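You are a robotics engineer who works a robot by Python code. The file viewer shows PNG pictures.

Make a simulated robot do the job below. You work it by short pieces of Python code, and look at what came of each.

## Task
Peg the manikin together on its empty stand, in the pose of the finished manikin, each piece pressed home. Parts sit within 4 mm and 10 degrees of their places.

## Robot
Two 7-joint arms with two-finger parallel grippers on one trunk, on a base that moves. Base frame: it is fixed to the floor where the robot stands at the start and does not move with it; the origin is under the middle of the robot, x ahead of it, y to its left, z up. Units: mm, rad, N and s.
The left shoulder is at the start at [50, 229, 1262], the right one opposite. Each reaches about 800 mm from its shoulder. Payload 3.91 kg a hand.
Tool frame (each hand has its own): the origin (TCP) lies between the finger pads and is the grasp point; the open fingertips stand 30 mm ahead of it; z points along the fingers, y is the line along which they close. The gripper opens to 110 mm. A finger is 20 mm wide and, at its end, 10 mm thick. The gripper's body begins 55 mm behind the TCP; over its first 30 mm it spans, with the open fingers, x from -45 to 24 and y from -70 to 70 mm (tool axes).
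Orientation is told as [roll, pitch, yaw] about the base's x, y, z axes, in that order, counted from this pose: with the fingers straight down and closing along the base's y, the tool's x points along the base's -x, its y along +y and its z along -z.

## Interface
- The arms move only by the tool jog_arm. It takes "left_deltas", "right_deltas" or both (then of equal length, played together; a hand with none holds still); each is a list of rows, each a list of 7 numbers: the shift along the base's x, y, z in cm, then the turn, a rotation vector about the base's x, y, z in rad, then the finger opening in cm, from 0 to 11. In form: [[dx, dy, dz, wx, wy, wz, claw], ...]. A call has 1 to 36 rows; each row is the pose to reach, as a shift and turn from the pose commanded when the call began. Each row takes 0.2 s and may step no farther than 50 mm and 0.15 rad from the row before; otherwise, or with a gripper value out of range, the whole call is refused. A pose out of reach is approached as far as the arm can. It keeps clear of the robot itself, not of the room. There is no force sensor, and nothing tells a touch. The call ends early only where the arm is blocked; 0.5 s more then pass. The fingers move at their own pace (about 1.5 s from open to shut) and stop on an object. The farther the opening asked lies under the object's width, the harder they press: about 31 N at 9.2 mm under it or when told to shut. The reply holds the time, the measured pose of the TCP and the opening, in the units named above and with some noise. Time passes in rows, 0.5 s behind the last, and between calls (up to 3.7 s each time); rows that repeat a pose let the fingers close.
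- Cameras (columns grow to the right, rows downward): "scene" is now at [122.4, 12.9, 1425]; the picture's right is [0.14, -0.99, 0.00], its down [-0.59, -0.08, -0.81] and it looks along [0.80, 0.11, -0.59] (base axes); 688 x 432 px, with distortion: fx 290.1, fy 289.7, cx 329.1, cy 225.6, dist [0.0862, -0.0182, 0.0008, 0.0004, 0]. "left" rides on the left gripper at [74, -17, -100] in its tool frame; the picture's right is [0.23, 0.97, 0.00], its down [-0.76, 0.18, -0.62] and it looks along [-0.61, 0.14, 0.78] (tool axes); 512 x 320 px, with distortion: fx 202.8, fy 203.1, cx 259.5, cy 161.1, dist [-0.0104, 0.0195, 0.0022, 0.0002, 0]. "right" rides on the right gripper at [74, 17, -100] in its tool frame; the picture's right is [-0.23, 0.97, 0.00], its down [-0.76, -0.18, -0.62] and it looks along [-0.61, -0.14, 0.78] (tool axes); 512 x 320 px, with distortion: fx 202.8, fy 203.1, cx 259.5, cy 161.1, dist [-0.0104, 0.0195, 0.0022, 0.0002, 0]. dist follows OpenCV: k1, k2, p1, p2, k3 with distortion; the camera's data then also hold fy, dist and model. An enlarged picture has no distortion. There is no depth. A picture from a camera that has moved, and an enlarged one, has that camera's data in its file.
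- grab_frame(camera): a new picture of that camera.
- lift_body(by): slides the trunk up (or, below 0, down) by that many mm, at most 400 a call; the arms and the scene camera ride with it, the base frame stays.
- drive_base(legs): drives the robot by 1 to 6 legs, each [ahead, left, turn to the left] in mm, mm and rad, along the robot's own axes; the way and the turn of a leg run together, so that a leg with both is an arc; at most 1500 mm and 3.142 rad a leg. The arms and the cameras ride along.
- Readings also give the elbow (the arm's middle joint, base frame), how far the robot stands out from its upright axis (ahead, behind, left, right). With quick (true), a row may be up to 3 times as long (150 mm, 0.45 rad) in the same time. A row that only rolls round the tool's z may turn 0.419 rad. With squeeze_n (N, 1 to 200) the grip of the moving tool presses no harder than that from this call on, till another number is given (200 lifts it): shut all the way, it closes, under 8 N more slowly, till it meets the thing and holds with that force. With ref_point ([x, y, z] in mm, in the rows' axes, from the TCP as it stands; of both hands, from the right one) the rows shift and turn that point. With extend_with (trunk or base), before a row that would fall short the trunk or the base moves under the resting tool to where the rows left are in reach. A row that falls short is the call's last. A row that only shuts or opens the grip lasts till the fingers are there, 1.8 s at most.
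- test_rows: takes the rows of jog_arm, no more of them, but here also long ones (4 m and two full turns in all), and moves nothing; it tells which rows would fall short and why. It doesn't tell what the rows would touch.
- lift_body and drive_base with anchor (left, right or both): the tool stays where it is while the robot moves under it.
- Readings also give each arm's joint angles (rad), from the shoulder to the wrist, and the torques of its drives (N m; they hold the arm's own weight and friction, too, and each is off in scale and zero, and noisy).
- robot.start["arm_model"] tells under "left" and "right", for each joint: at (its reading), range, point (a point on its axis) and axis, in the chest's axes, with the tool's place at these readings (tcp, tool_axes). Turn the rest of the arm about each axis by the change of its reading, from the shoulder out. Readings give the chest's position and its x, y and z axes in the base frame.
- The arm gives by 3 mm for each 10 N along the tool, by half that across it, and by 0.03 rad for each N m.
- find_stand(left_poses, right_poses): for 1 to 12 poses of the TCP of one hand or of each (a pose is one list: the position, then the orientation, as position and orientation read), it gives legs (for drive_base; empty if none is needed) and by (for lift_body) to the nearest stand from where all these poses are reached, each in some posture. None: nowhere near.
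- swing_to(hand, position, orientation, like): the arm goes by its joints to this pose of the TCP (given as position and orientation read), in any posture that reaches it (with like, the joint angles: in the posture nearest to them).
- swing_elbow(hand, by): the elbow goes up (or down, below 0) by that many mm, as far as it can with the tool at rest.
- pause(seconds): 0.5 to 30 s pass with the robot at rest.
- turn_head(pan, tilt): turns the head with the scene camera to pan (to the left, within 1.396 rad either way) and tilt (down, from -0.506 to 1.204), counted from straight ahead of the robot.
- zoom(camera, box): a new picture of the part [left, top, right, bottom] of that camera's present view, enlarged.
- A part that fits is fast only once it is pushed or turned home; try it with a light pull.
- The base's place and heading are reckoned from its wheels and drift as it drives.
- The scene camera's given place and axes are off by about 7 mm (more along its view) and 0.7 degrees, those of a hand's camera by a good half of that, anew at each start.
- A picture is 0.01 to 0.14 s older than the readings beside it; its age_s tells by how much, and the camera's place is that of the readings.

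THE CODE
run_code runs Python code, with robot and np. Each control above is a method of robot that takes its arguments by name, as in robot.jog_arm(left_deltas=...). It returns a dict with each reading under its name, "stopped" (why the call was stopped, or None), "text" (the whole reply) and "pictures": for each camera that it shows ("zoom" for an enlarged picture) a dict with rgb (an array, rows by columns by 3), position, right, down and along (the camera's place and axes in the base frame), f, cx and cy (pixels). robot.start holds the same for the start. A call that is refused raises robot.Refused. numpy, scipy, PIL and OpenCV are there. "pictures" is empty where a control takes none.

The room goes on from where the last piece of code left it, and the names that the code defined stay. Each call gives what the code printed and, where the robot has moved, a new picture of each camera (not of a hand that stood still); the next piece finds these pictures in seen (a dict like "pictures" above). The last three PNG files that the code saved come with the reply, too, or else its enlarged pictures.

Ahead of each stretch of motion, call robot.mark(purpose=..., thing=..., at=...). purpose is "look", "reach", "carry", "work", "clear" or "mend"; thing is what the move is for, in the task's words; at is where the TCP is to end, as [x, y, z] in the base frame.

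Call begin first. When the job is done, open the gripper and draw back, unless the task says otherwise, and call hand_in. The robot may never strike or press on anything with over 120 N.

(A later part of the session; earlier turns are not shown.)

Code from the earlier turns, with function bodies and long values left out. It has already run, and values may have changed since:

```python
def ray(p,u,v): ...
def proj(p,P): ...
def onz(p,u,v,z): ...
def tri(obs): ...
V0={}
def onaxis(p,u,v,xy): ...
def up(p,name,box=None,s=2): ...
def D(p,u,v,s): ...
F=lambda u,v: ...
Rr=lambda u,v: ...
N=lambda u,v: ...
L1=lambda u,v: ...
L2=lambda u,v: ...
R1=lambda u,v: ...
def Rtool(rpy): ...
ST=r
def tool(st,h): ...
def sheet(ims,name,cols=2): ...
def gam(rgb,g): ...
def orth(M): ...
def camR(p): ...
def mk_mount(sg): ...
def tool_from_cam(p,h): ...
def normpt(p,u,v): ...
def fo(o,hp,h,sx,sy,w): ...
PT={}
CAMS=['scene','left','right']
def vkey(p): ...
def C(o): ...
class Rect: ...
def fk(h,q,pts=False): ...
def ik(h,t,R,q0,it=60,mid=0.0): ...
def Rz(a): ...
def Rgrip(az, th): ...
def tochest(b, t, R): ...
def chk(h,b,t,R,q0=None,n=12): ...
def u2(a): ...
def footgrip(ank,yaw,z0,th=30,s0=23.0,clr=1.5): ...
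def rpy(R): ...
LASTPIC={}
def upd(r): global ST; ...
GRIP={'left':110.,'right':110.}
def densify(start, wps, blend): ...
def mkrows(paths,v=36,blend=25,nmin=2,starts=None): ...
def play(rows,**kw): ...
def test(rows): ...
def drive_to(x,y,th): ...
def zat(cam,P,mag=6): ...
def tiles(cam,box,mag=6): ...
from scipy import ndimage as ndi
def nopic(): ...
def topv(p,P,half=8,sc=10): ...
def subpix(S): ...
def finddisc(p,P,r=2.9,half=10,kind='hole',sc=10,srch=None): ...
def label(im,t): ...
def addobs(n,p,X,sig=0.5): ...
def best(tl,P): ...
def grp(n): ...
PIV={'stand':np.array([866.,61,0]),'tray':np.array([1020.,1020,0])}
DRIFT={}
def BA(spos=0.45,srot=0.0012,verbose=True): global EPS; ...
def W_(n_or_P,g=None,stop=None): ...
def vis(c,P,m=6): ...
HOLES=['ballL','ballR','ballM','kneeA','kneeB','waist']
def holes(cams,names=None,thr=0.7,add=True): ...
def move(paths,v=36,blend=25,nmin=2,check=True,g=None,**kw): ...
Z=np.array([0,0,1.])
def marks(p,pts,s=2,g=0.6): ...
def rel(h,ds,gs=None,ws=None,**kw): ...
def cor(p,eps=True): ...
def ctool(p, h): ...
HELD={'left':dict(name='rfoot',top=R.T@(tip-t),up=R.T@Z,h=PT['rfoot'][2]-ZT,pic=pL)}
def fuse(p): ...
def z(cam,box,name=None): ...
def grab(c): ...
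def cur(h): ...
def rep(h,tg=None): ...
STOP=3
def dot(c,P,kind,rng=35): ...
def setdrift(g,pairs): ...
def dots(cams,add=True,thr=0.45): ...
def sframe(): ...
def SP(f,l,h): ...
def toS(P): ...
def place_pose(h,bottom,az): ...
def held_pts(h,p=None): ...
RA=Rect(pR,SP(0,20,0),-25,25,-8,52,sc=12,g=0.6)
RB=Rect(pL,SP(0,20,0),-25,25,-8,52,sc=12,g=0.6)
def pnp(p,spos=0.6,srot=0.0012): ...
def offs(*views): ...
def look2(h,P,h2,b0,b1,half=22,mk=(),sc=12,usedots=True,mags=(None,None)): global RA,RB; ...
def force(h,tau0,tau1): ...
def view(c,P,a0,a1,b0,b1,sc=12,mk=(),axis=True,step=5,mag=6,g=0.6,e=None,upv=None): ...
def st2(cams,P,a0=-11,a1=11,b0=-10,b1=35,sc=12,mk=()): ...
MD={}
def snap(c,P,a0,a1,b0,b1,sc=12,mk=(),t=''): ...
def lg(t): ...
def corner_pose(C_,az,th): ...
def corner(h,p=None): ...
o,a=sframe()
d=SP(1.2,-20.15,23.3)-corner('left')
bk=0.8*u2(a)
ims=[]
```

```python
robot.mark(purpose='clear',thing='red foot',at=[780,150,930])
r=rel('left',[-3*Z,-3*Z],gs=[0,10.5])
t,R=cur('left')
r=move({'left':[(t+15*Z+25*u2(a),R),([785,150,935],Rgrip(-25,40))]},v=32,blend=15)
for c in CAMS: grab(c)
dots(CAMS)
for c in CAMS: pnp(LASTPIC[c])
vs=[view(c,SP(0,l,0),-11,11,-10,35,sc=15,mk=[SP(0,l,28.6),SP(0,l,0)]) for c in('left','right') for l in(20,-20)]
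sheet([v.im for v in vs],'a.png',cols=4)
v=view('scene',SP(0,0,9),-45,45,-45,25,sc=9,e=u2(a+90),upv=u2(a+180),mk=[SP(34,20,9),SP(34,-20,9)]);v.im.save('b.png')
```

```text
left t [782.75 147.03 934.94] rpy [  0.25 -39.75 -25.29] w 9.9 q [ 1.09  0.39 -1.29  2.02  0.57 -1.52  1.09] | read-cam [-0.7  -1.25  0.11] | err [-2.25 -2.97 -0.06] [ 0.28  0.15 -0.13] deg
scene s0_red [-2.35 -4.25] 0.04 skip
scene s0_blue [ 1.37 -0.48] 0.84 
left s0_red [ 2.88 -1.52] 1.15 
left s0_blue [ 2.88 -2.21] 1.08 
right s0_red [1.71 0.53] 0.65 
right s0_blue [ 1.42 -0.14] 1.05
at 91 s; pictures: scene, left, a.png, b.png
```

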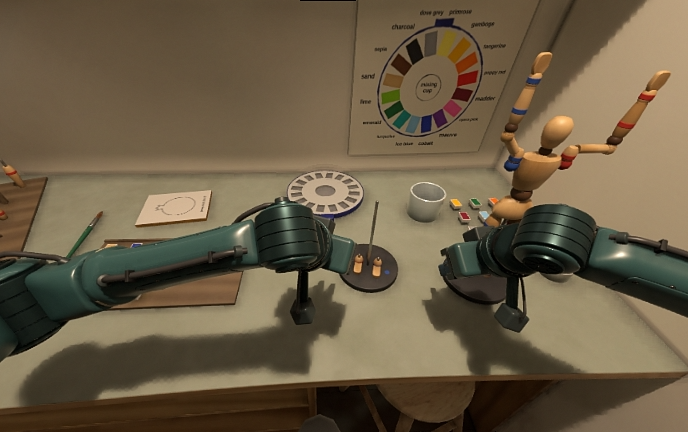

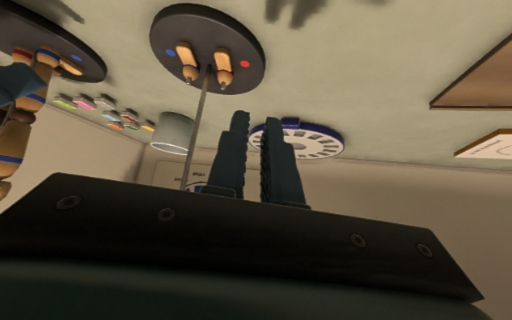

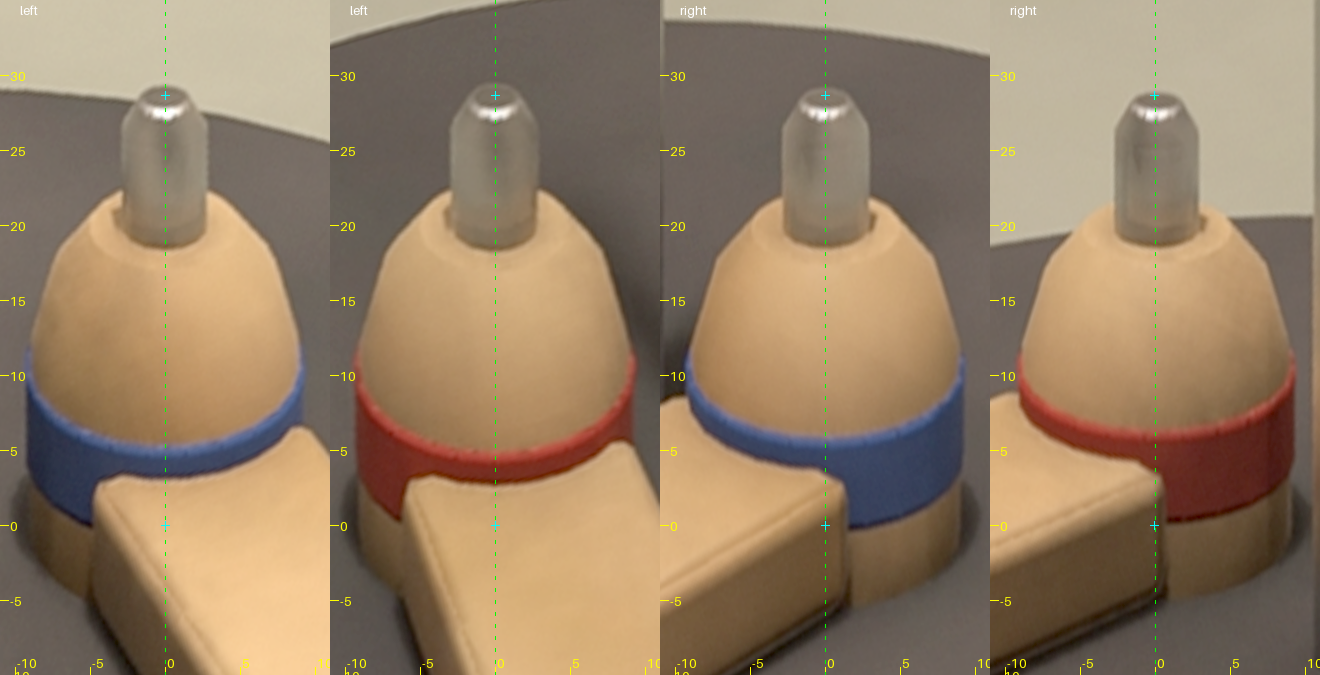

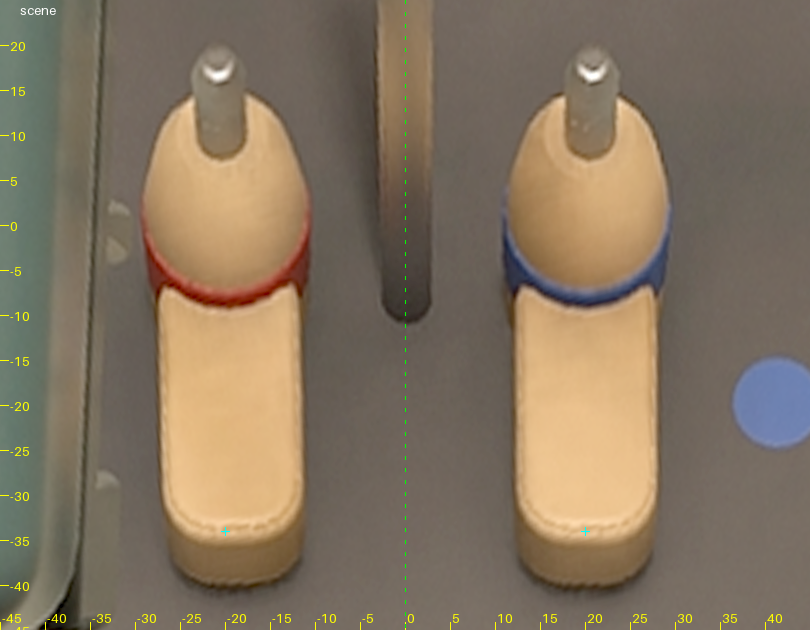

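```python
VM4=tiles('scene',[470,45,680,260])
PT['m_blue']=np.array([849.6,-118.9,811.1]);PT['m_red']=np.array([849.1,-203.1,811.1])
M0=np.array([837.3,-160.9,811.0])
def mview(tl,stop,b0,b1,a0=-100,a1=110,sc=5.5,**k):
    o=W_(M0,'stand',stop);return Rect(tl,o,a0,a1,b0,b1,sc=sc,g=0.7,**k)
A0=mview([V0['top'],V0['mid'],V0['low']],0,235,410);A4=mview(VM4,3,235,410,a0=-90,a1=120)
A0.img(axis=True).save('a.png');A4.img(axis=True).save('b.png')
```

```text
at 91 s; pictures: a.png, b.png
```

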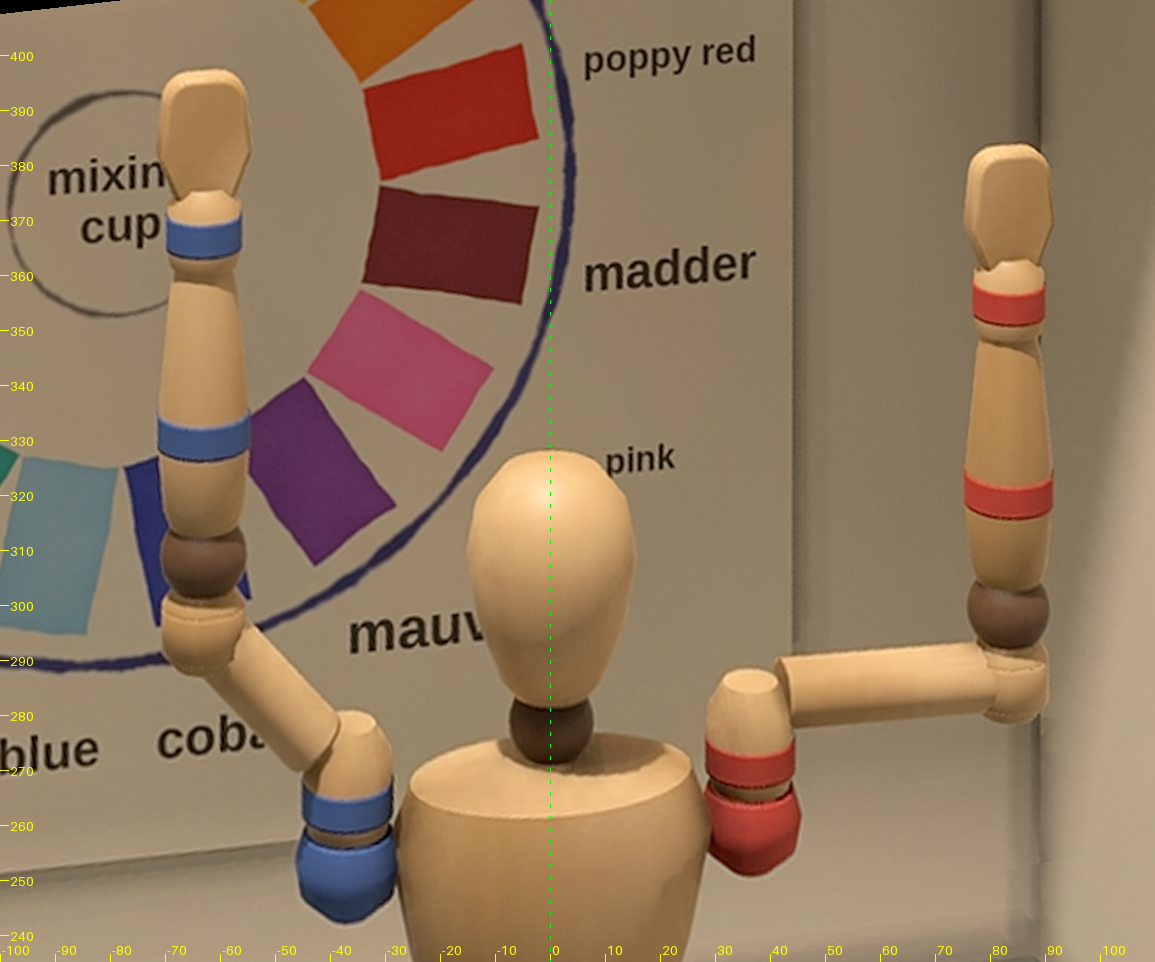

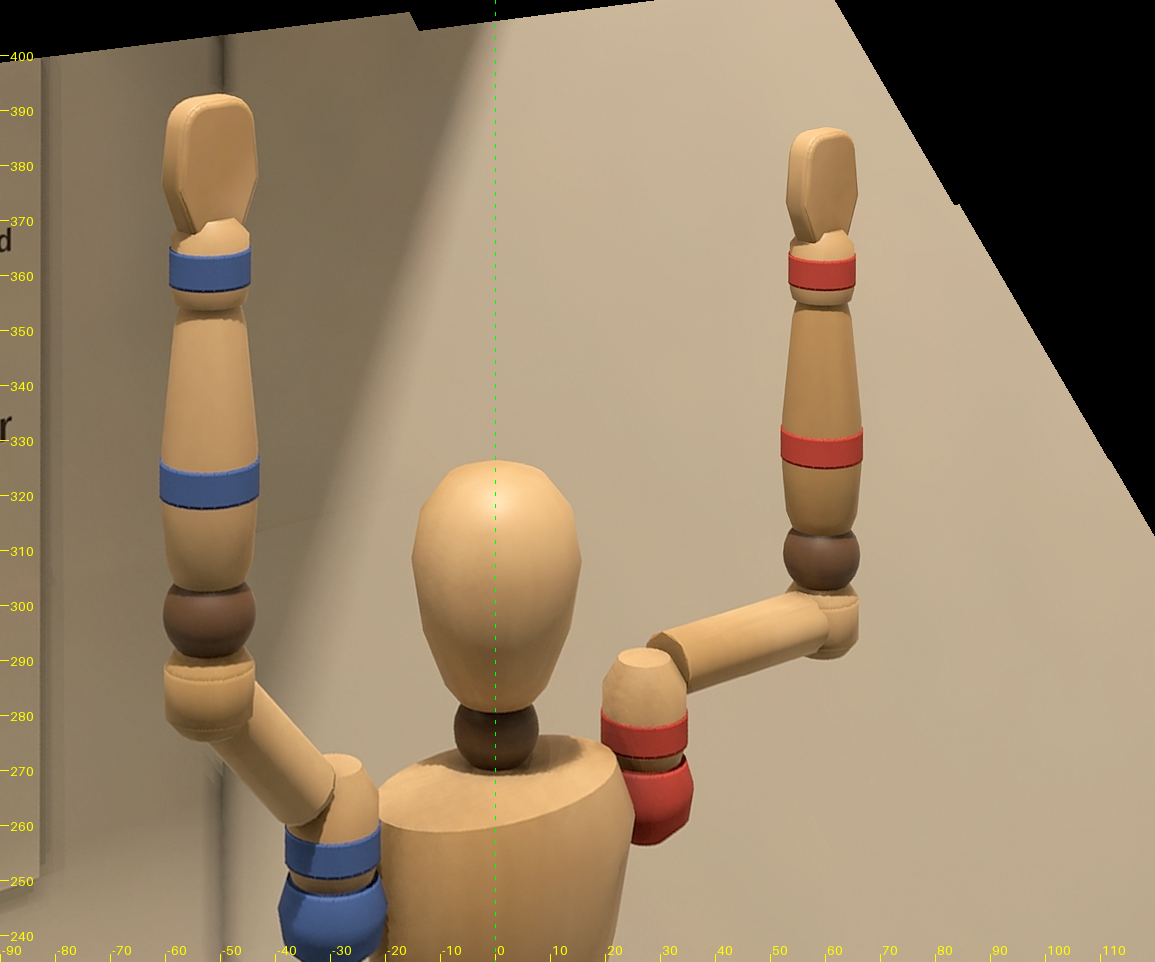

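```python
def tomap(P,g,stop):
    s=DRIFT.get((stop,g),np.zeros(3));return Rz(-s[2])@(np.array(P)-PIV[g]-[s[0],s[1],0])+PIV[g]
def trir(obs,g='stand'):
    A=np.zeros((3,3));b=np.zeros(3);Ls=[]
    for R_,u,v in obs:
        st=R_.p['stop'];o=tomap(R_.o,g,st);X=tomap(R_.X(*R_.ab(u,v)),g,st);d=(X-o)/np.linalg.norm(X-o);M=np.eye(3)-np.outer(d,d);A+=M;b+=M@o;Ls.append((o,d))
    P=np.linalg.solve(A,b);return P,max(np.linalg.norm(np.cross(P-o,d)) for o,d in Ls)
MP={}
for n,(p0,p4) in dict(neck=((551,719),(496,733)),shB=((348,799),(333,845)),shR=((750,755),(644,728)),elB=((203.5,562),(209,617)),elR=((1008,609),(821.5,555)),wrB=((204,234),(210,266)),wrR=((1009,301),(822,269))).items():
    MP[n],e=trir([(A0,*p0),(A4,*p4)]);print(n,MP[n]-M0,round(e,2))
md={}
for tl,st in (([V0['low']],0),):
    for n,k in (('m_blue','blue'),('m_red','red')):
        X,s,im=finddisc(tl[0],PT[n],r=5.05,half=14,kind=k);md[n]=X;print(n,X,s)
d=md['m_blue']-md['m_red'];print('model left az (view 0)',np.degrees(np.arctan2(d[1],d[0])))
d=tomap(MD['m_blue'],'stand',3)-tomap(MD['m_red'],'stand',3);print('model left az (hand cam)',np.degrees(np.arctan2(d[1],d[0])))
az=lambda d:np.degrees(np.arctan2(d[1],d[0]))
print('chest left az',az(MP['shB']-MP['shR']),np.linalg.norm(MP['shB']-MP['shR']))
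for s in 'BR': d=MP['el'+s]-MP['sh'+s];print(s,'arm az',az(d),np.hypot(*d[:2]),d[2]);d=MP['wr'+s]-MP['sh'+s];print(s,'arm az by wrist',az(d),np.hypot(*d[:2]),d[2])
a=Rect(VM4,W_(M0),-60,60,-20,260,sc=3.4,g=0.7).img(axis=True);b=Rect([V0['top'],V0['mid'],V0['low']],M0,-60,60,-20,260,sc=3.4,g=0.7).img(axis=True)
sheet([a,b],'a.png')
```

```text
neck [  0.34  -0.26 277.8 ] 1.18
shB [  0.31  37.32 268.  ] 0.67
shR [  0.01 -37.89 268.05] 0.5
elB [  0.5   63.43 313.37] 0.41
elR [ -0.26 -88.1  289.89] 0.6
wrB [  0.42  63.31 371.86] 0.39
wrR [ -0.23 -88.33 347.65] 0.42
m_blue [ 850.   -118.75  811.1 ] 0.5370596
m_red [ 849.98 -203.03  811.1 ] 0.58408207
model left az (view 0) 89.98498042340084
model left az (hand cam) 89.63486517859158
chest left az 89.76565100873123 75.2106316047415
B arm az 89.59671121109672 26.108329551255597 45.36630324706971
B arm az by wrist 89.75993279846915 25.986074215365925 103.8653596002398
R arm az -90.30418198182177 50.208973508402394 21.844940933021917
R arm az by wrist -90.27134259419215 50.43621686897294 79.6054614735549
Traceback (most recent call last):
  File "code69", line 21, in <module>
    a=Rect(VM4,W_(M0),-60,60,-20,260,sc=3.4,g=0.7).img(axis=True);b=Rect([V0['top'],V0['mid'],V0['low']],M0,-60,60,-20,260,sc=3.4,g=0.7).img(axis=True)
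               ~~^^^^
  File "code25", line 85, in W_
    s=DRIFT.get((STOP if stop is None else stop,g),np.zeros(3));return Rz(s[2])@(P-PIV[g])+PIV[g]+[s[0],s[1],0]
                                                                                   ~~~^^^
KeyError: None
at 91 s; pictures: none, as the robot has not moved
```

```python
import io,contextlib
@contextlib.contextmanager
def quiet():
    with contextlib.redirect_stdout(io.StringIO()): yield
def Tof(g,stop):
    s=DRIFT.get((stop,g),np.zeros(3));T_=np.eye(4);T_[:3,:3]=Rz(s[2]);T_[:3,3]=PIV[g]+[s[0],s[1],0]-Rz(s[2])@PIV[g];return T_
def setT(g,stop,T_):
    tt=T_[:3,:3]@PIV[g]+T_[:3,3]-PIV[g];DRIFT[stop,g]=np.r_[tt[:2],np.arctan2(T_[1,0],T_[0,0])]
DRIFT[3,'tray']=DRIFT[2,'tray'].copy()
TREL=np.linalg.inv(Tof('stand',3))@Tof('tray',3)
def sync(g):
    if g=='tray': setT('stand',STOP,Tof('tray',STOP)@np.linalg.inv(TREL))
    else: setT('tray',STOP,Tof('stand',STOP)@TREL)
def goto(g,x,y,th):
    # x,y,th in the group's map frame
    global STOP
    P=W_([x,y,0],g);r=drive_to(P[0],P[1],th+DRIFT[STOP,g][2])
    for k in('tray','stand'): DRIFT[STOP+1,k]=DRIFT[STOP,k].copy()
    STOP+=1
    for c in CAMS: grab(c)
def where(g):
    x,y,th=ST['robot x, y, heading'];return np.r_[tomap([x,y,0],g,STOP)[:2],th-DRIFT[STOP,g][2]]
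def regtray(c='scene',rng=32):
    cand=[]
    for n in HOLES:
        P=W_(n)
        if not vis(c,P,12): continue
        X,s,im=finddisc(zat(c,P,mag=4),P,r=3.0,half=rng,sc=4)
        X,s,im=finddisc(zat(c,X),X,r=3.0)
        if s>0.7: cand.append((n,X))
    bestS=[]
    for i in range(len(cand)):
        for j in range(i):
            if np.linalg.norm(cand[i][1]-cand[j][1])<60: continue
            with quiet(): setdrift('tray',[cand[i],cand[j]])
            S=[k for k in cand if np.linalg.norm(W_(k[0])-k[1])<1.5]
            if len(S)>len(bestS): bestS=S
    assert len(bestS)>=2,cand
    setdrift('tray',bestS);sync('tray')
    print({n:(X-W_(n))[:2].round(1).tolist() for n,X in cand},'robot in map',where('tray'))
def bpose(P,az,th):
    # pose given in the robot's own axes
    x,y,t=ST['robot x, y, heading'];return Rz(t)@P+[x,y,0],Rgrip(az+np.degrees(t),th)
robot.mark(purpose='reach',thing='blue shin on the tray',at=[1130,1070,900])
r=move({'right':[bpose([420,-190,985],10,45)],'left':[bpose([420,190,985],-10,48)]},g={'left':18,'right':18})
goto('tray',405,1085,-0.022)
regtray();nopic()
```

```text
right t [725.58 -32.01 986.05] rpy [  0.15 -44.93   5.17] w 17.7 q [ 1.03  1.06 -1.1   2.47  0.7  -1.42  1.14] | read-cam [ 0.04  0.61 -0.91] | err [-2.25  0.86  1.05] [ 0.1   0.08 -0.03] deg
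left t [760.27 347.08 981.74] rpy [  0.01 -48.   -14.75] w 18.1 q [ 1.    1.12 -1.11  2.48  0.61 -1.35  1.15] | read-cam [-0.13 -0.16  0.32] | err [ 1.31  1.22 -3.26] [ 0.01  0.   -0.04] deg
base [405.5, 1060.4, -0.052] dt 8.0
drift [  3.99 -20.7 ] -1.8332685947802254
{'ballL': [0.0, -0.0], 'ballR': [-16.1, -2.6], 'ballM': [-0.0, 0.0], 'kneeA': [0.1, 0.0], 'kneeB': [-0.0, 0.1], 'waist': [-0.1, -0.1]} robot in map [ 399.88 1061.28   -0.02]
at 101 s; pictures: scene, right, left, dummy.png
```

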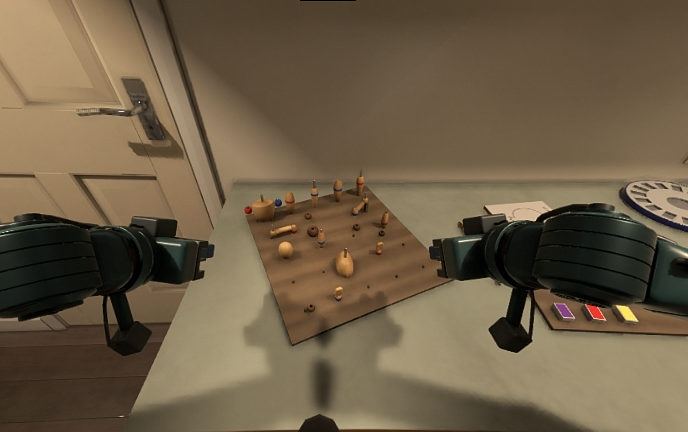

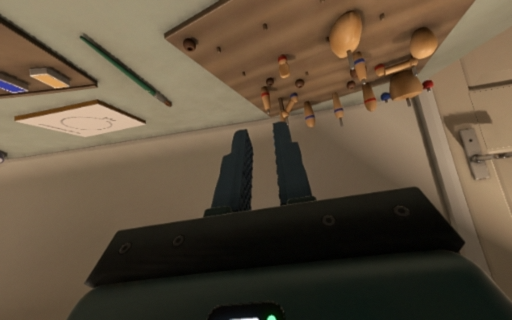

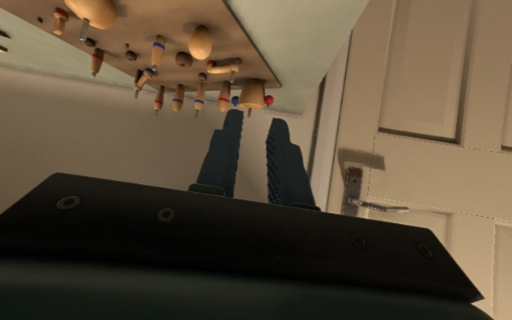

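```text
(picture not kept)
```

```python
with quiet(): holes(['left','right'])
for c in('left','right'): pnp(LASTPIC[c])
ZT=PT['cR'][2];print(ZT,PT['bshin'],PT['rshin'],PT['kneeA'],PT['ballM'],PT['waist'])
PT['bthigh']=np.array([1184.,1013.2,873]);PT['rthigh']=np.array([1131.,1139.8,873]);PT['rshin'][2]=PT['bshin'][2]
ims=[]
for n in('bshin','rshin','bthigh','rthigh'):
    P=W_(n)*[1,1,0]+ZT*Z
    for c in('scene','left','right'):
        ims.append(view(c,P,-14,14,-6,92,sc=8,step=10,mk=[W_(n)]).im)
sheet(ims[:6],'a.png',cols=6);sheet(ims[6:],'b.png',cols=6)
```

```text
805.9218697056505 [1154.43 1075.88  891.65] [1206.   950.   890.9] [1105.37 1092.74  821.25] [1039.44  911.58  818.01] [1045.08 1079.48  825.3 ]
at 101 s; pictures: a.png, b.png
```

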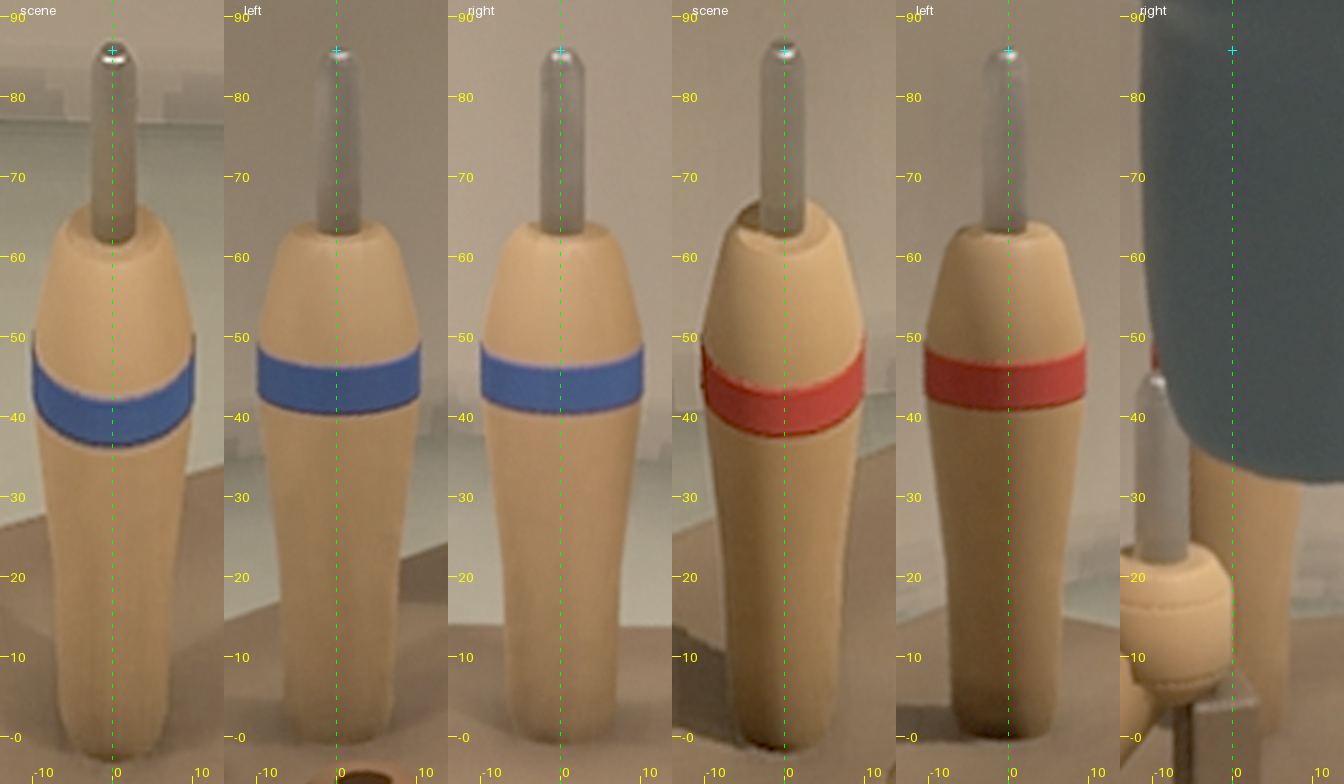

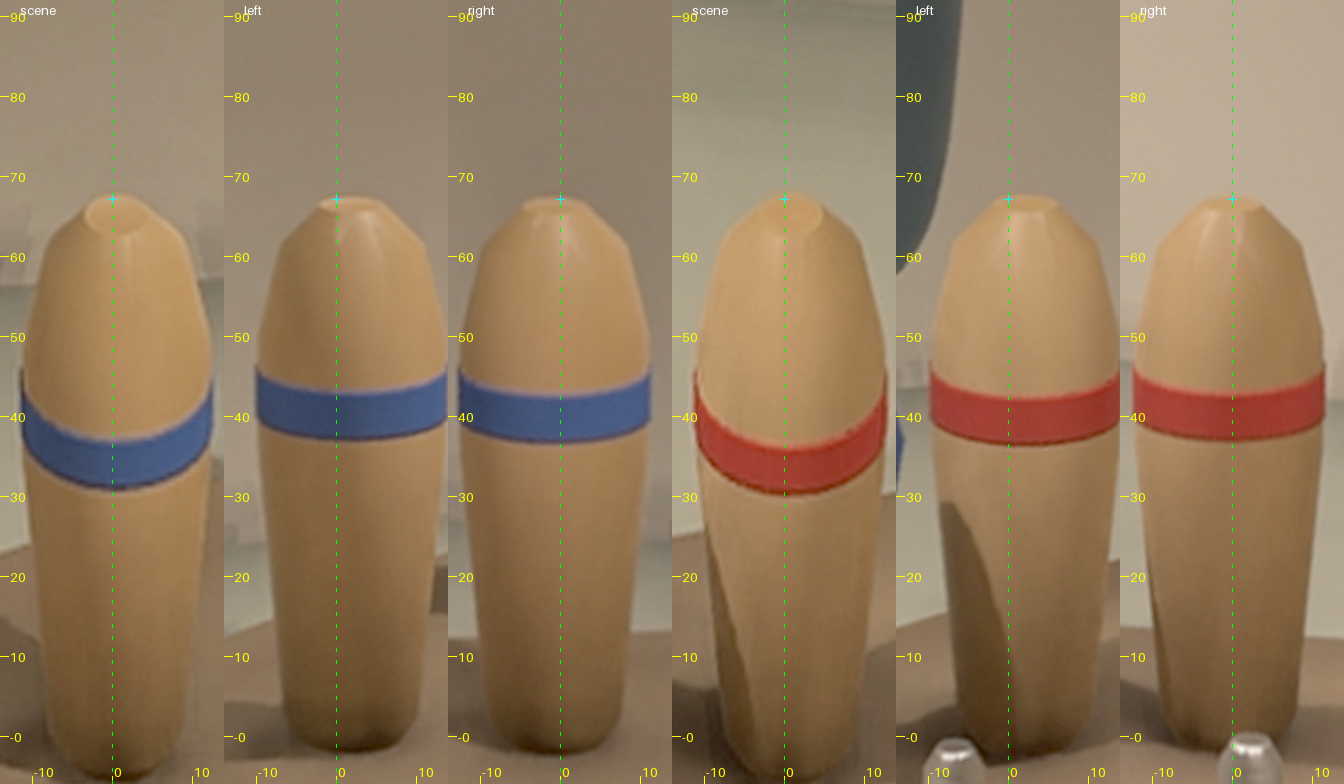

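```python
def peggrip(P,hc,az,th,s0):
    # P: point on the part's axis (x,y); hc: z of the finger's low corner
    return corner_pose(np.array([P[0],P[1],hc])-s0*u2(az),az,th)
def taz(x): return x+np.degrees(DRIFT[STOP,'tray'][2])
def pickview(h,n,b0=-25,b1=8,half=16,sc=14,other=None):
    with quiet(): holes([h])
    pnp(LASTPIC[h]);P=W_(n);t,R=ctool(LASTPIC[h],h);w=ST[h+'_width']/2+0.7
    print('part top in tool',R.T@(P-t),' corner rel. top',corner(h)-P)
    global RA,RB
    RA=view(h,P,-half,half,b0,b1,sc=sc,mk=[P]+[t+R@[x,y,30] for x in(-9.7,9.7) for y in(-w,w)]);ims=[RA.im]
    if other:
        grab(other)
        if other!='scene':
            with quiet(): holes([other])
            pnp(LASTPIC[other])
        RB=view(other,P,-half,half,b0,b1,sc=sc,mk=[P]+[t+R@[x,y,30] for x in(-9.7,9.7) for y in(-w,w)]);ims.append(RB.im)
    sheet(ims,'a.png',cols=len(ims))
azp=taz(18);g=peggrip(W_('bshin'),ZT+63.3,azp,45,7)
robot.mark(purpose='reach',thing='blue shin',at=g[0].tolist())
r=move({'right':[(g[0]+45*Z-45*u2(azp),g[1]),(g[0]+3*Z-2*u2(azp),g[1])]},v=34,blend=35)
pickview('right','bshin',b0=-32,other='left')
```

```text
right t [1137.46 1045.69  899.97] rpy [ -0.02 -44.86  15.93] w 17.7 q [ 1.28 -0.15 -1.16  0.46  0.8  -0.75  0.35] | read-cam [-0.13  0.42 -1.33] | err [-0.44  1.28 -0.54] [-0.05  0.13 -0.24] deg
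part top in tool [-10.66  -1.11  22.25]  corner rel. top [ -9.13  -1.46 -20.06]
at 105 s; pictures: scene, right, a.png
```

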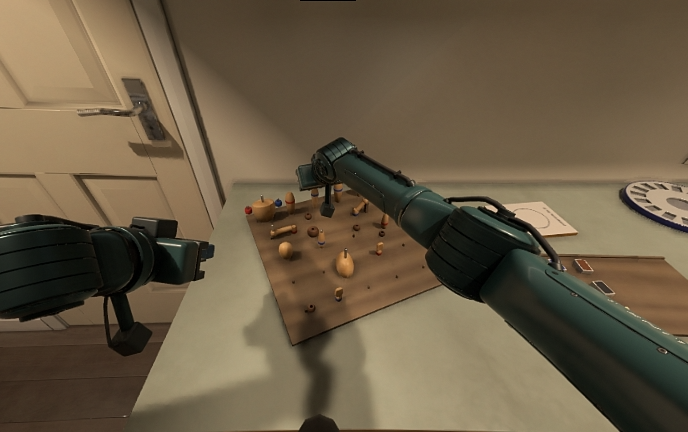

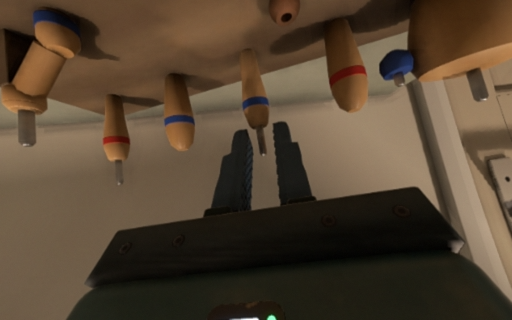

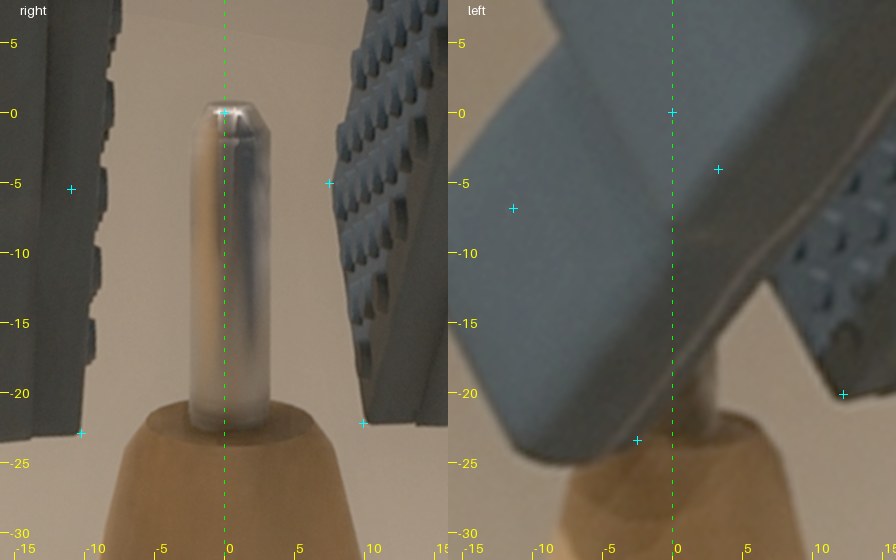

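```python
def settle_close(h,d,n=2,**kw):
    d=np.array(d,float);g0=GRIP[h]
    r=rel(h,[d*.7,d,d,d],gs=[g0,g0,g0,0],**kw);rep(h)
def hold(h,n,top,hh,p=None):
    t,R=ctool(p or LASTPIC[h],h);HELD[h]=dict(name=n,top=R.T@(np.array(top)-t),up=R.T@Z,h=hh);print('held',n,HELD[h]['top'],HELD[h]['up'])
t,R=cur('right')
settle_close('right',-1.5*R[:,1]+2*u2(azp)-1.7*Z)
pickview('right','bshin',b0=-90,b1=6,sc=9)
```

```text
right t [1140.24 1043.93  898.16] rpy [  0.12 -44.91  16.31] w 4.2 q [ 1.28 -0.16 -1.15  0.43  0.82 -0.73  0.3 ] | read-cam [-0.48  1.34 -0.72]
part top in tool [-10.57   0.78  19.45]  corner rel. top [ -6.63  -2.73 -22.  ]
at 106 s; pictures: scene, right, a.png
```

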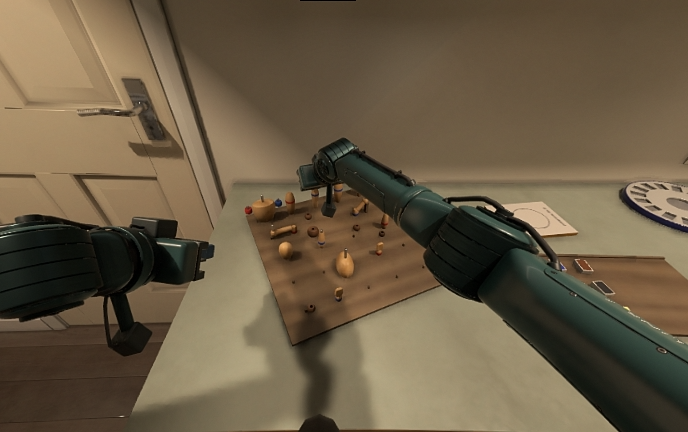

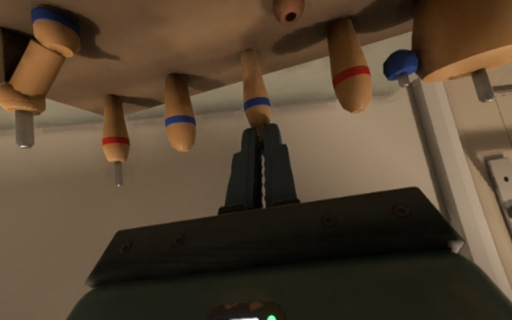

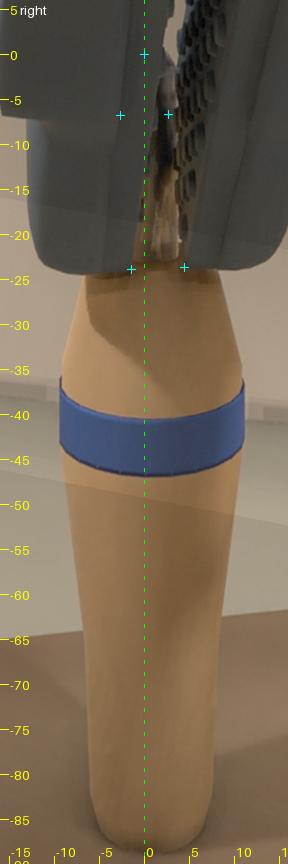

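```python
hold('right','bshin',W_('bshin'),85.3);HELD['right']['top'][1]=0
t,R=cur('right')
robot.mark(purpose='carry',thing='blue shin',at=bpose([420,-190,1010],10,45)[0].tolist())
r=move({'right':[(t+22*Z,R),(t+95*Z-25*u2(azp),R),bpose([420,-190,1015],10,45)]},v=30,blend=30)
robot.mark(purpose='reach',thing='red shin',at=[1180,950,900])
goto('tray',410,745,-0.022)
regtray();nopic()
```

```text
held bshin [-10.57   0.78  19.45] [-0.71  0.   -0.71]
right t [ 811.8   847.02 1014.73] rpy [  0.28 -45.03   6.44] w 4.2 q [ 1.09  1.08 -1.03  2.48  0.81 -1.47  1.11] | read-cam [-0.79  0.76 -1.45] | err [-3.26 -1.9  -0.27] [ 0.2  -0.   -0.38] deg
base [408.9, 747.0, -0.065] dt 3.299999999999997
drift [  5.49 -25.51] -2.075608367289055
{'ballR': [0.0, -0.0], 'ballM': [-0.1, -0.1], 'kneeA': [0.0, -0.0], 'kneeB': [0.0, 0.1]} robot in map [412.78 750.34  -0.03]
at 114 s; pictures: scene, right, left, dummy.png
```

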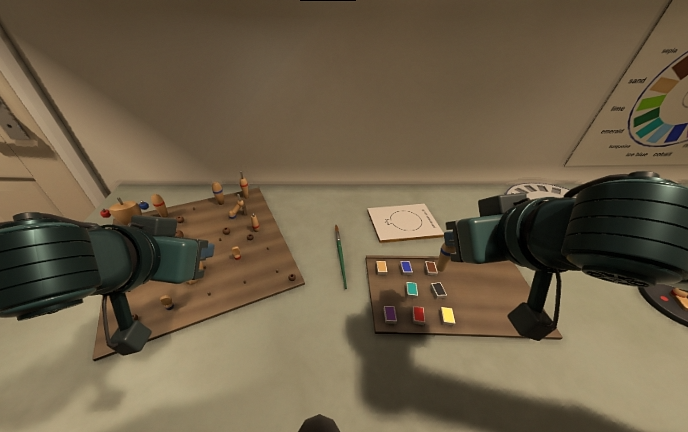

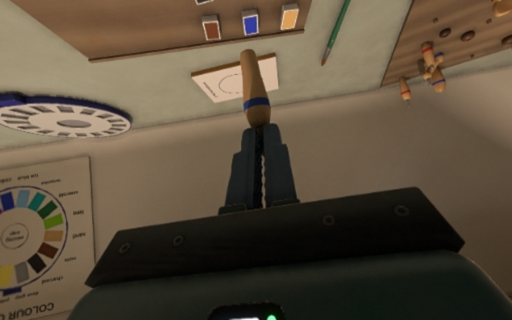

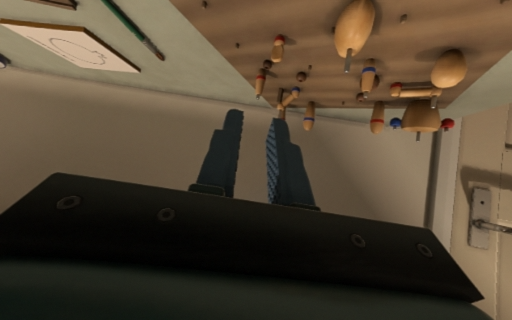

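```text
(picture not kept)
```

```python
azp=taz(-2);g=peggrip(W_('rshin'),ZT+63.6,azp,50,6)
robot.mark(purpose='reach',thing='red shin',at=g[0].tolist())
r=move({'left':[(g[0]+45*Z-45*u2(azp),g[1]),(g[0]+3*Z-2*u2(azp),g[1])]},v=34,blend=35)
pickview('left','rshin',b0=-32,other='scene')
```

```text
left t [1183.15  921.77  898.27] rpy [ -0.17 -49.96  -3.98] w 18.1 q [ 1.22  0.34 -1.16  0.76  0.72 -0.72  0.55] | read-cam [-0.71 -2.14  1.06] | err [-1.18  2.22 -1.2 ] [-0.11  0.04 -0.03] deg
part top in tool [-11.59  -2.1   24.08]  corner rel. top [ -9.19   2.73 -20.34]
at 118 s; pictures: scene, left, a.png
```

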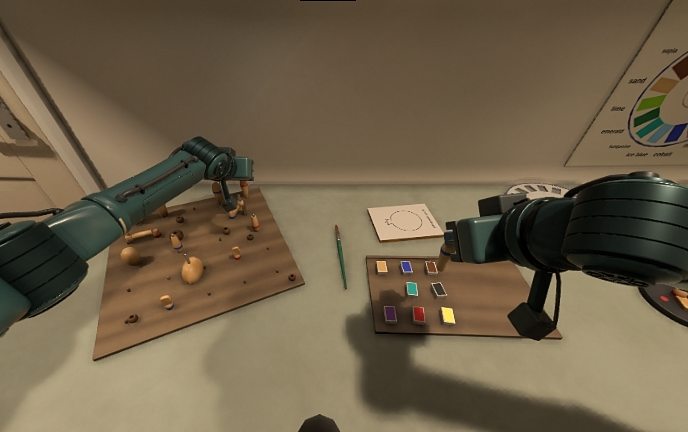

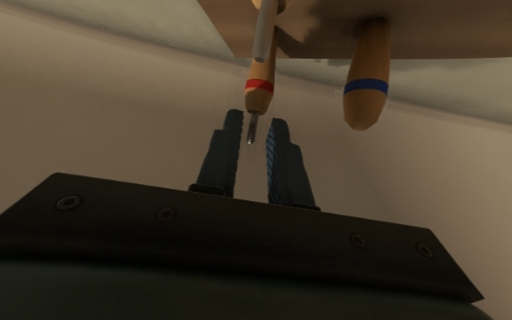

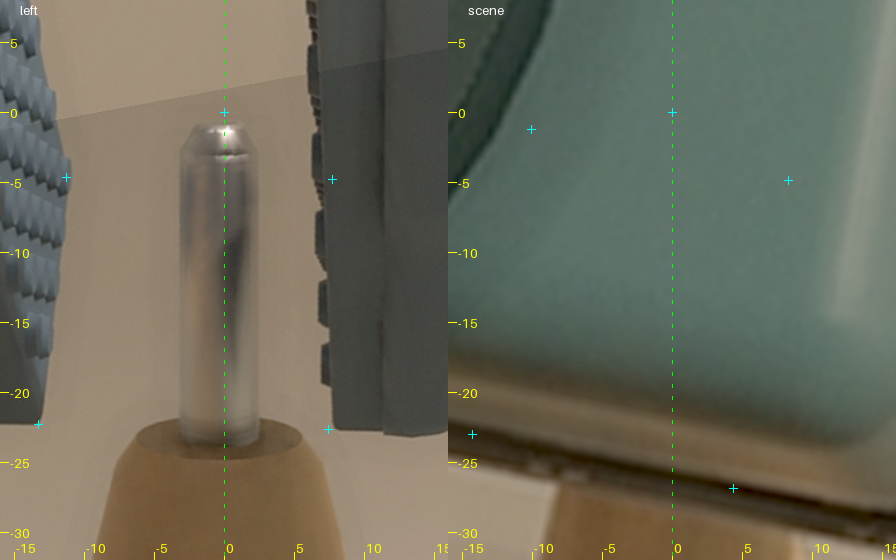

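```python
t,R=cur('left')
settle_close('left',-1.75*R[:,1]+3.2*u2(azp)-2.6*Z)
pickview('left','rshin',b0=-90,b1=6,sc=9)
hold('left','rshin',W_('rshin')-0.8*Z,85.3);HELD['left']['top'][1]=0
```

```text
left t [1186.96  919.2   896.92] rpy [ -0.1  -50.01  -3.99] w 4.4 q [ 1.22  0.3  -1.15  0.7   0.73 -0.7   0.53] | read-cam [-1.52 -0.6  -0.04]
part top in tool [-10.05   0.16  20.17]  corner rel. top [ -5.35   0.19 -21.67]
held rshin [-9.43  0.16 20.69] [-0.77 -0.   -0.64]
at 119 s; pictures: scene, left, a.png
```

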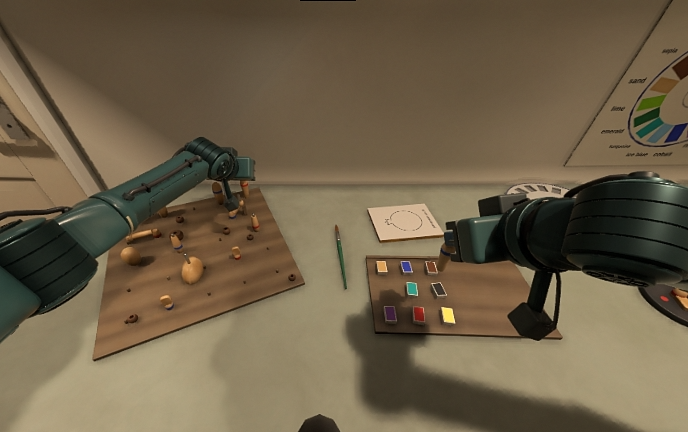

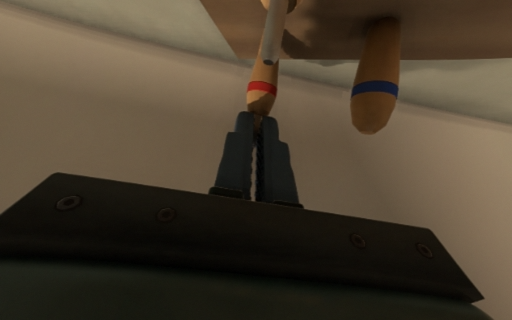

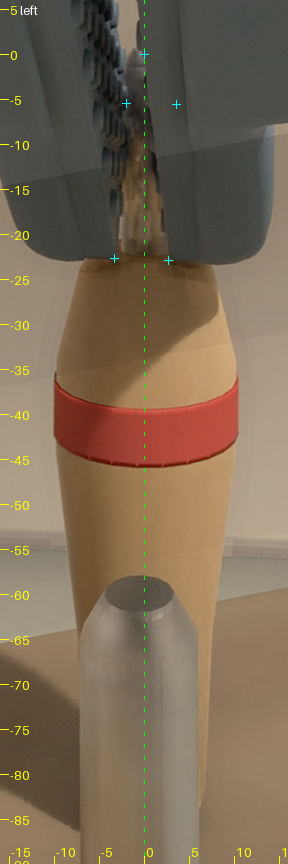

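```python
def regstand(c='scene'):
    pr_=[]
    for n,k in (('s0_red','red'),('s0_blue','blue')):
        P=W_(n);X,s,im=finddisc(zat(c,P,mag=3),P,r=5.05,half=45,kind=k,sc=3);p=zat(c,X);X,s,im=finddisc(p,X,r=5.05,half=10,kind=k)
        assert s>0.5,(n,s)
        pr_.append((n,X))
    setdrift('stand',pr_);sync('stand');print('dot gap',np.linalg.norm(pr_[0][1]-pr_[1][1]),'robot in map',where('stand'))
t,R=cur('left')
robot.mark(purpose='carry',thing='red shin and blue shin to the stand',at=[760,350,1015])
r=move({'left':[(t+25*Z,R),(t+105*Z-10*u2(azp),R),bpose([420,190,1015],-10,50)]},v=30,blend=30)
goto('stand',335,200,-0.05)
regstand();nopic()
```

```text
left t [ 839.75  908.99 1014.17] rpy [  0.32 -50.02 -13.59] w 4.4 q [ 1.08  1.09 -1.07  2.51  0.68 -1.42  1.15] | read-cam [-0.09  0.41 -0.95] | err [-0.61 -0.22 -0.83] [ 0.19 -0.06  0.37] deg
base [302.2, 218.4, -0.117] dt 5.200000000000003
drift [-37.69 -27.3 ] -3.547932909646211
dot gap 83.90271541109553 robot in map [329.46 212.79  -0.06]
at 128 s; pictures: scene, right, left, dummy.png
```

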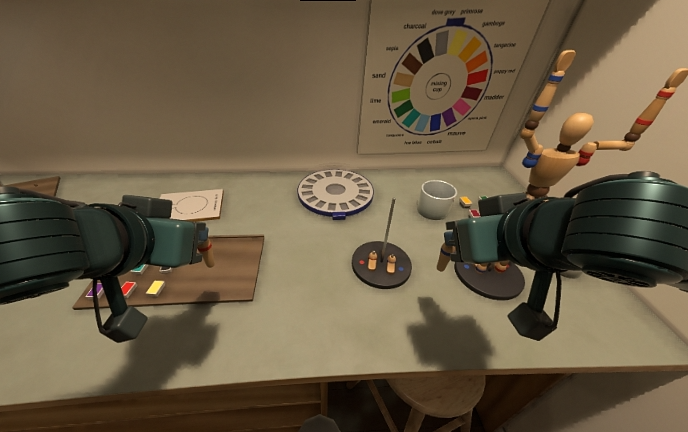

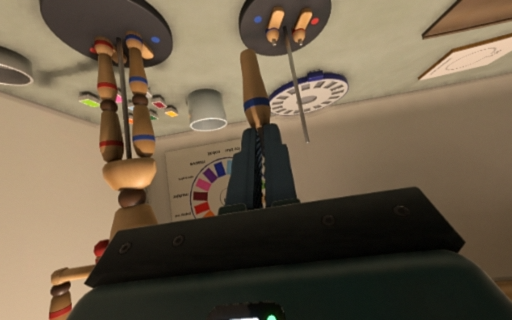

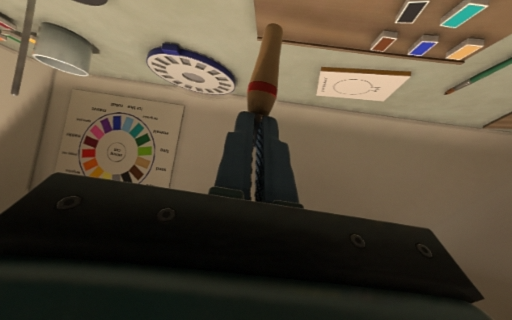

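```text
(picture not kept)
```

```python
def look2(h,P,h2,b0,b1,half=16,mk=(),sc=14,ref=None):
    global RA,RB
    cams=[h,h2]
    for c in cams:
        grab(c)
        with quiet(): dots([c])
        pnp(LASTPIC[c])
    m=list(mk)+[P]
    if h in HELD:
        tp,bt=held_pts(h);m+=[bt];print('held bottom rel. target',bt-P,'tilt',np.degrees((tp-bt)[:2]/HELD[h]['h']))
    RA,RB=[view(c,P,-half,half,b0,b1,sc=sc,mk=m) for c in cams]
    sheet([RA.im,RB.im],'a.png')
def edges(R_,b0,b1,r,a0=0,rng=5,tol=0.5):
    # centre of a shape of half-width about r between heights b0 and b1
    v0,v1=int(R_.px(0,b1)[1]),int(R_.px(0,b0)[1]);I=np.log(R_.rgb[v0:v1].astype(float)+8)
    G=np.linalg.norm(ndi.gaussian_filter1d(I,R_.sc*0.12,axis=1,order=1),axis=2)*R_.sc
    G=np.sqrt(ndi.uniform_filter1d(G,max(1,int(R_.sc*.5)),axis=0));xs=R_.a0+np.arange(G.shape[1])/R_.sc
    cs=a0+np.arange(-rng,rng,.05);rs=r+np.arange(-tol,tol+.01,.05);S=np.zeros(len(cs));Rb=np.zeros(len(cs))
    for i,c in enumerate(cs):
        il=np.clip(np.round((c-rs-R_.a0)*R_.sc).astype(int),0,G.shape[1]-1);ir=np.clip(np.round((c+rs-R_.a0)*R_.sc).astype(int),0,G.shape[1]-1)
        M=G[:,il]*G[:,ir];S[i]=M.max(1).mean();Rb[i]=rs[M.mean(0).argmax()]
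    S=ndi.gaussian_filter1d(S,1.5);i=S.argmax();return round(float(cs[i]),2),round(float(Rb[i]),2),round(float(S[i]),2)
o,a=sframe();azs=a+180+55
hv=place_pose('right',SP(0,20,28.5+6),azs)
robot.mark(purpose='carry',thing='blue shin onto the blue foot',at=(hv[0]-14*Z).tolist())
r=move({'right':[(hv[0]+22*Z-35*u2(azs),hv[1]),hv]},v=30)
look2('right',SP(0,20,28.5),'scene',-14,30)
for R_ in(RA,RB): print('peg',edges(R_,-7,-3,2.8,rng=2,tol=.15),'shin',edges(R_,11,20,7.1))
```

```text
right t [811.69   2.3  937.73] rpy [ -0.13 -44.96  35.63] w 4.2 q [ 1.03  0.92 -1.12  1.88  1.15 -0.9   0.17] | read-cam [-0.18  0.2  -2.27] | err [2.01 0.6  0.62] [-0.12 -0.15 -0.06] deg
held bottom rel. target [ 2.14 -0.34  5.82] tilt [-0.12  0.16]
peg (0.4, 2.9, 1.76) shin (1.85, 6.95, 1.69)
peg (-0.15, 2.95, 1.51) shin (-0.4, 6.75, 0.87)
at 131 s; pictures: scene, right, a.png
```

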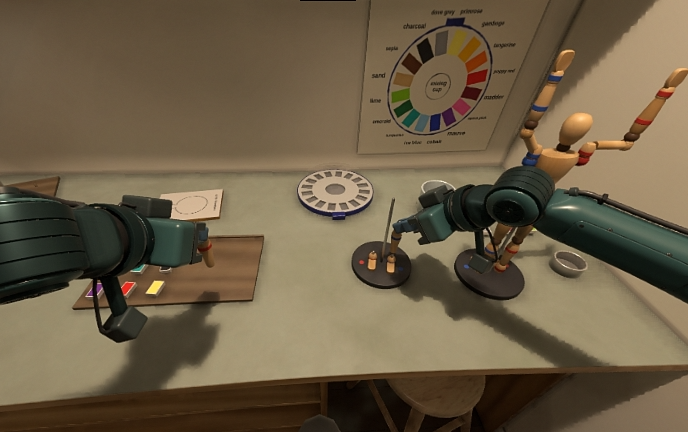

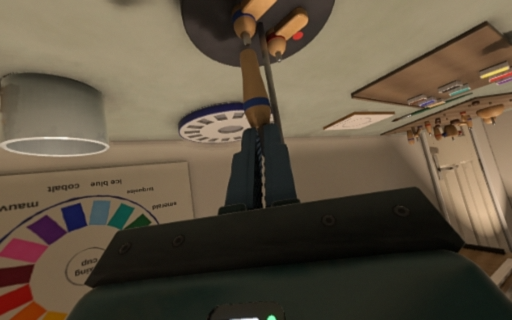

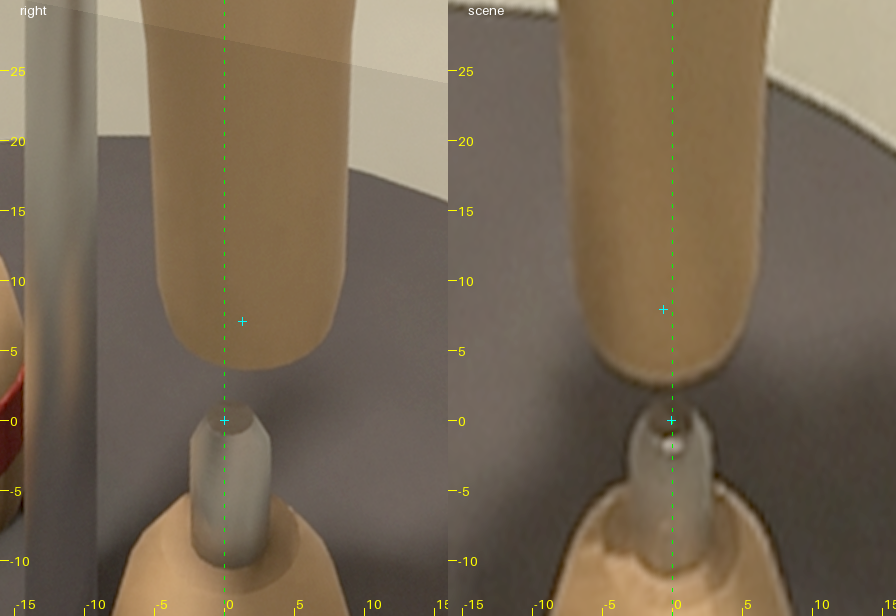

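```python
off=offs((RA,1.5),(RB,-0.2));print(off)
d=-off-3.5*Z
r=rel('right',[-off*.8-1.5*Z,d,d])
look2('right',SP(0,20,28.5),'scene',-14,26)
for R_ in(RA,RB): print('peg',edges(R_,-7,-3,2.8,rng=2,tol=.15),'shin',edges(R_,6,14,7.0))
```

```text
[ 1.88 -0.66  0.  ]
held bottom rel. target [0.16 0.2  1.97] tilt [-0.1   0.23]
peg (0.25, 2.9, 1.68) shin (0.35, 7.0, 1.6)
peg (-0.1, 2.95, 1.5) shin (0.3, 6.85, 0.82)
at 132 s; pictures: scene, right, a.png
```

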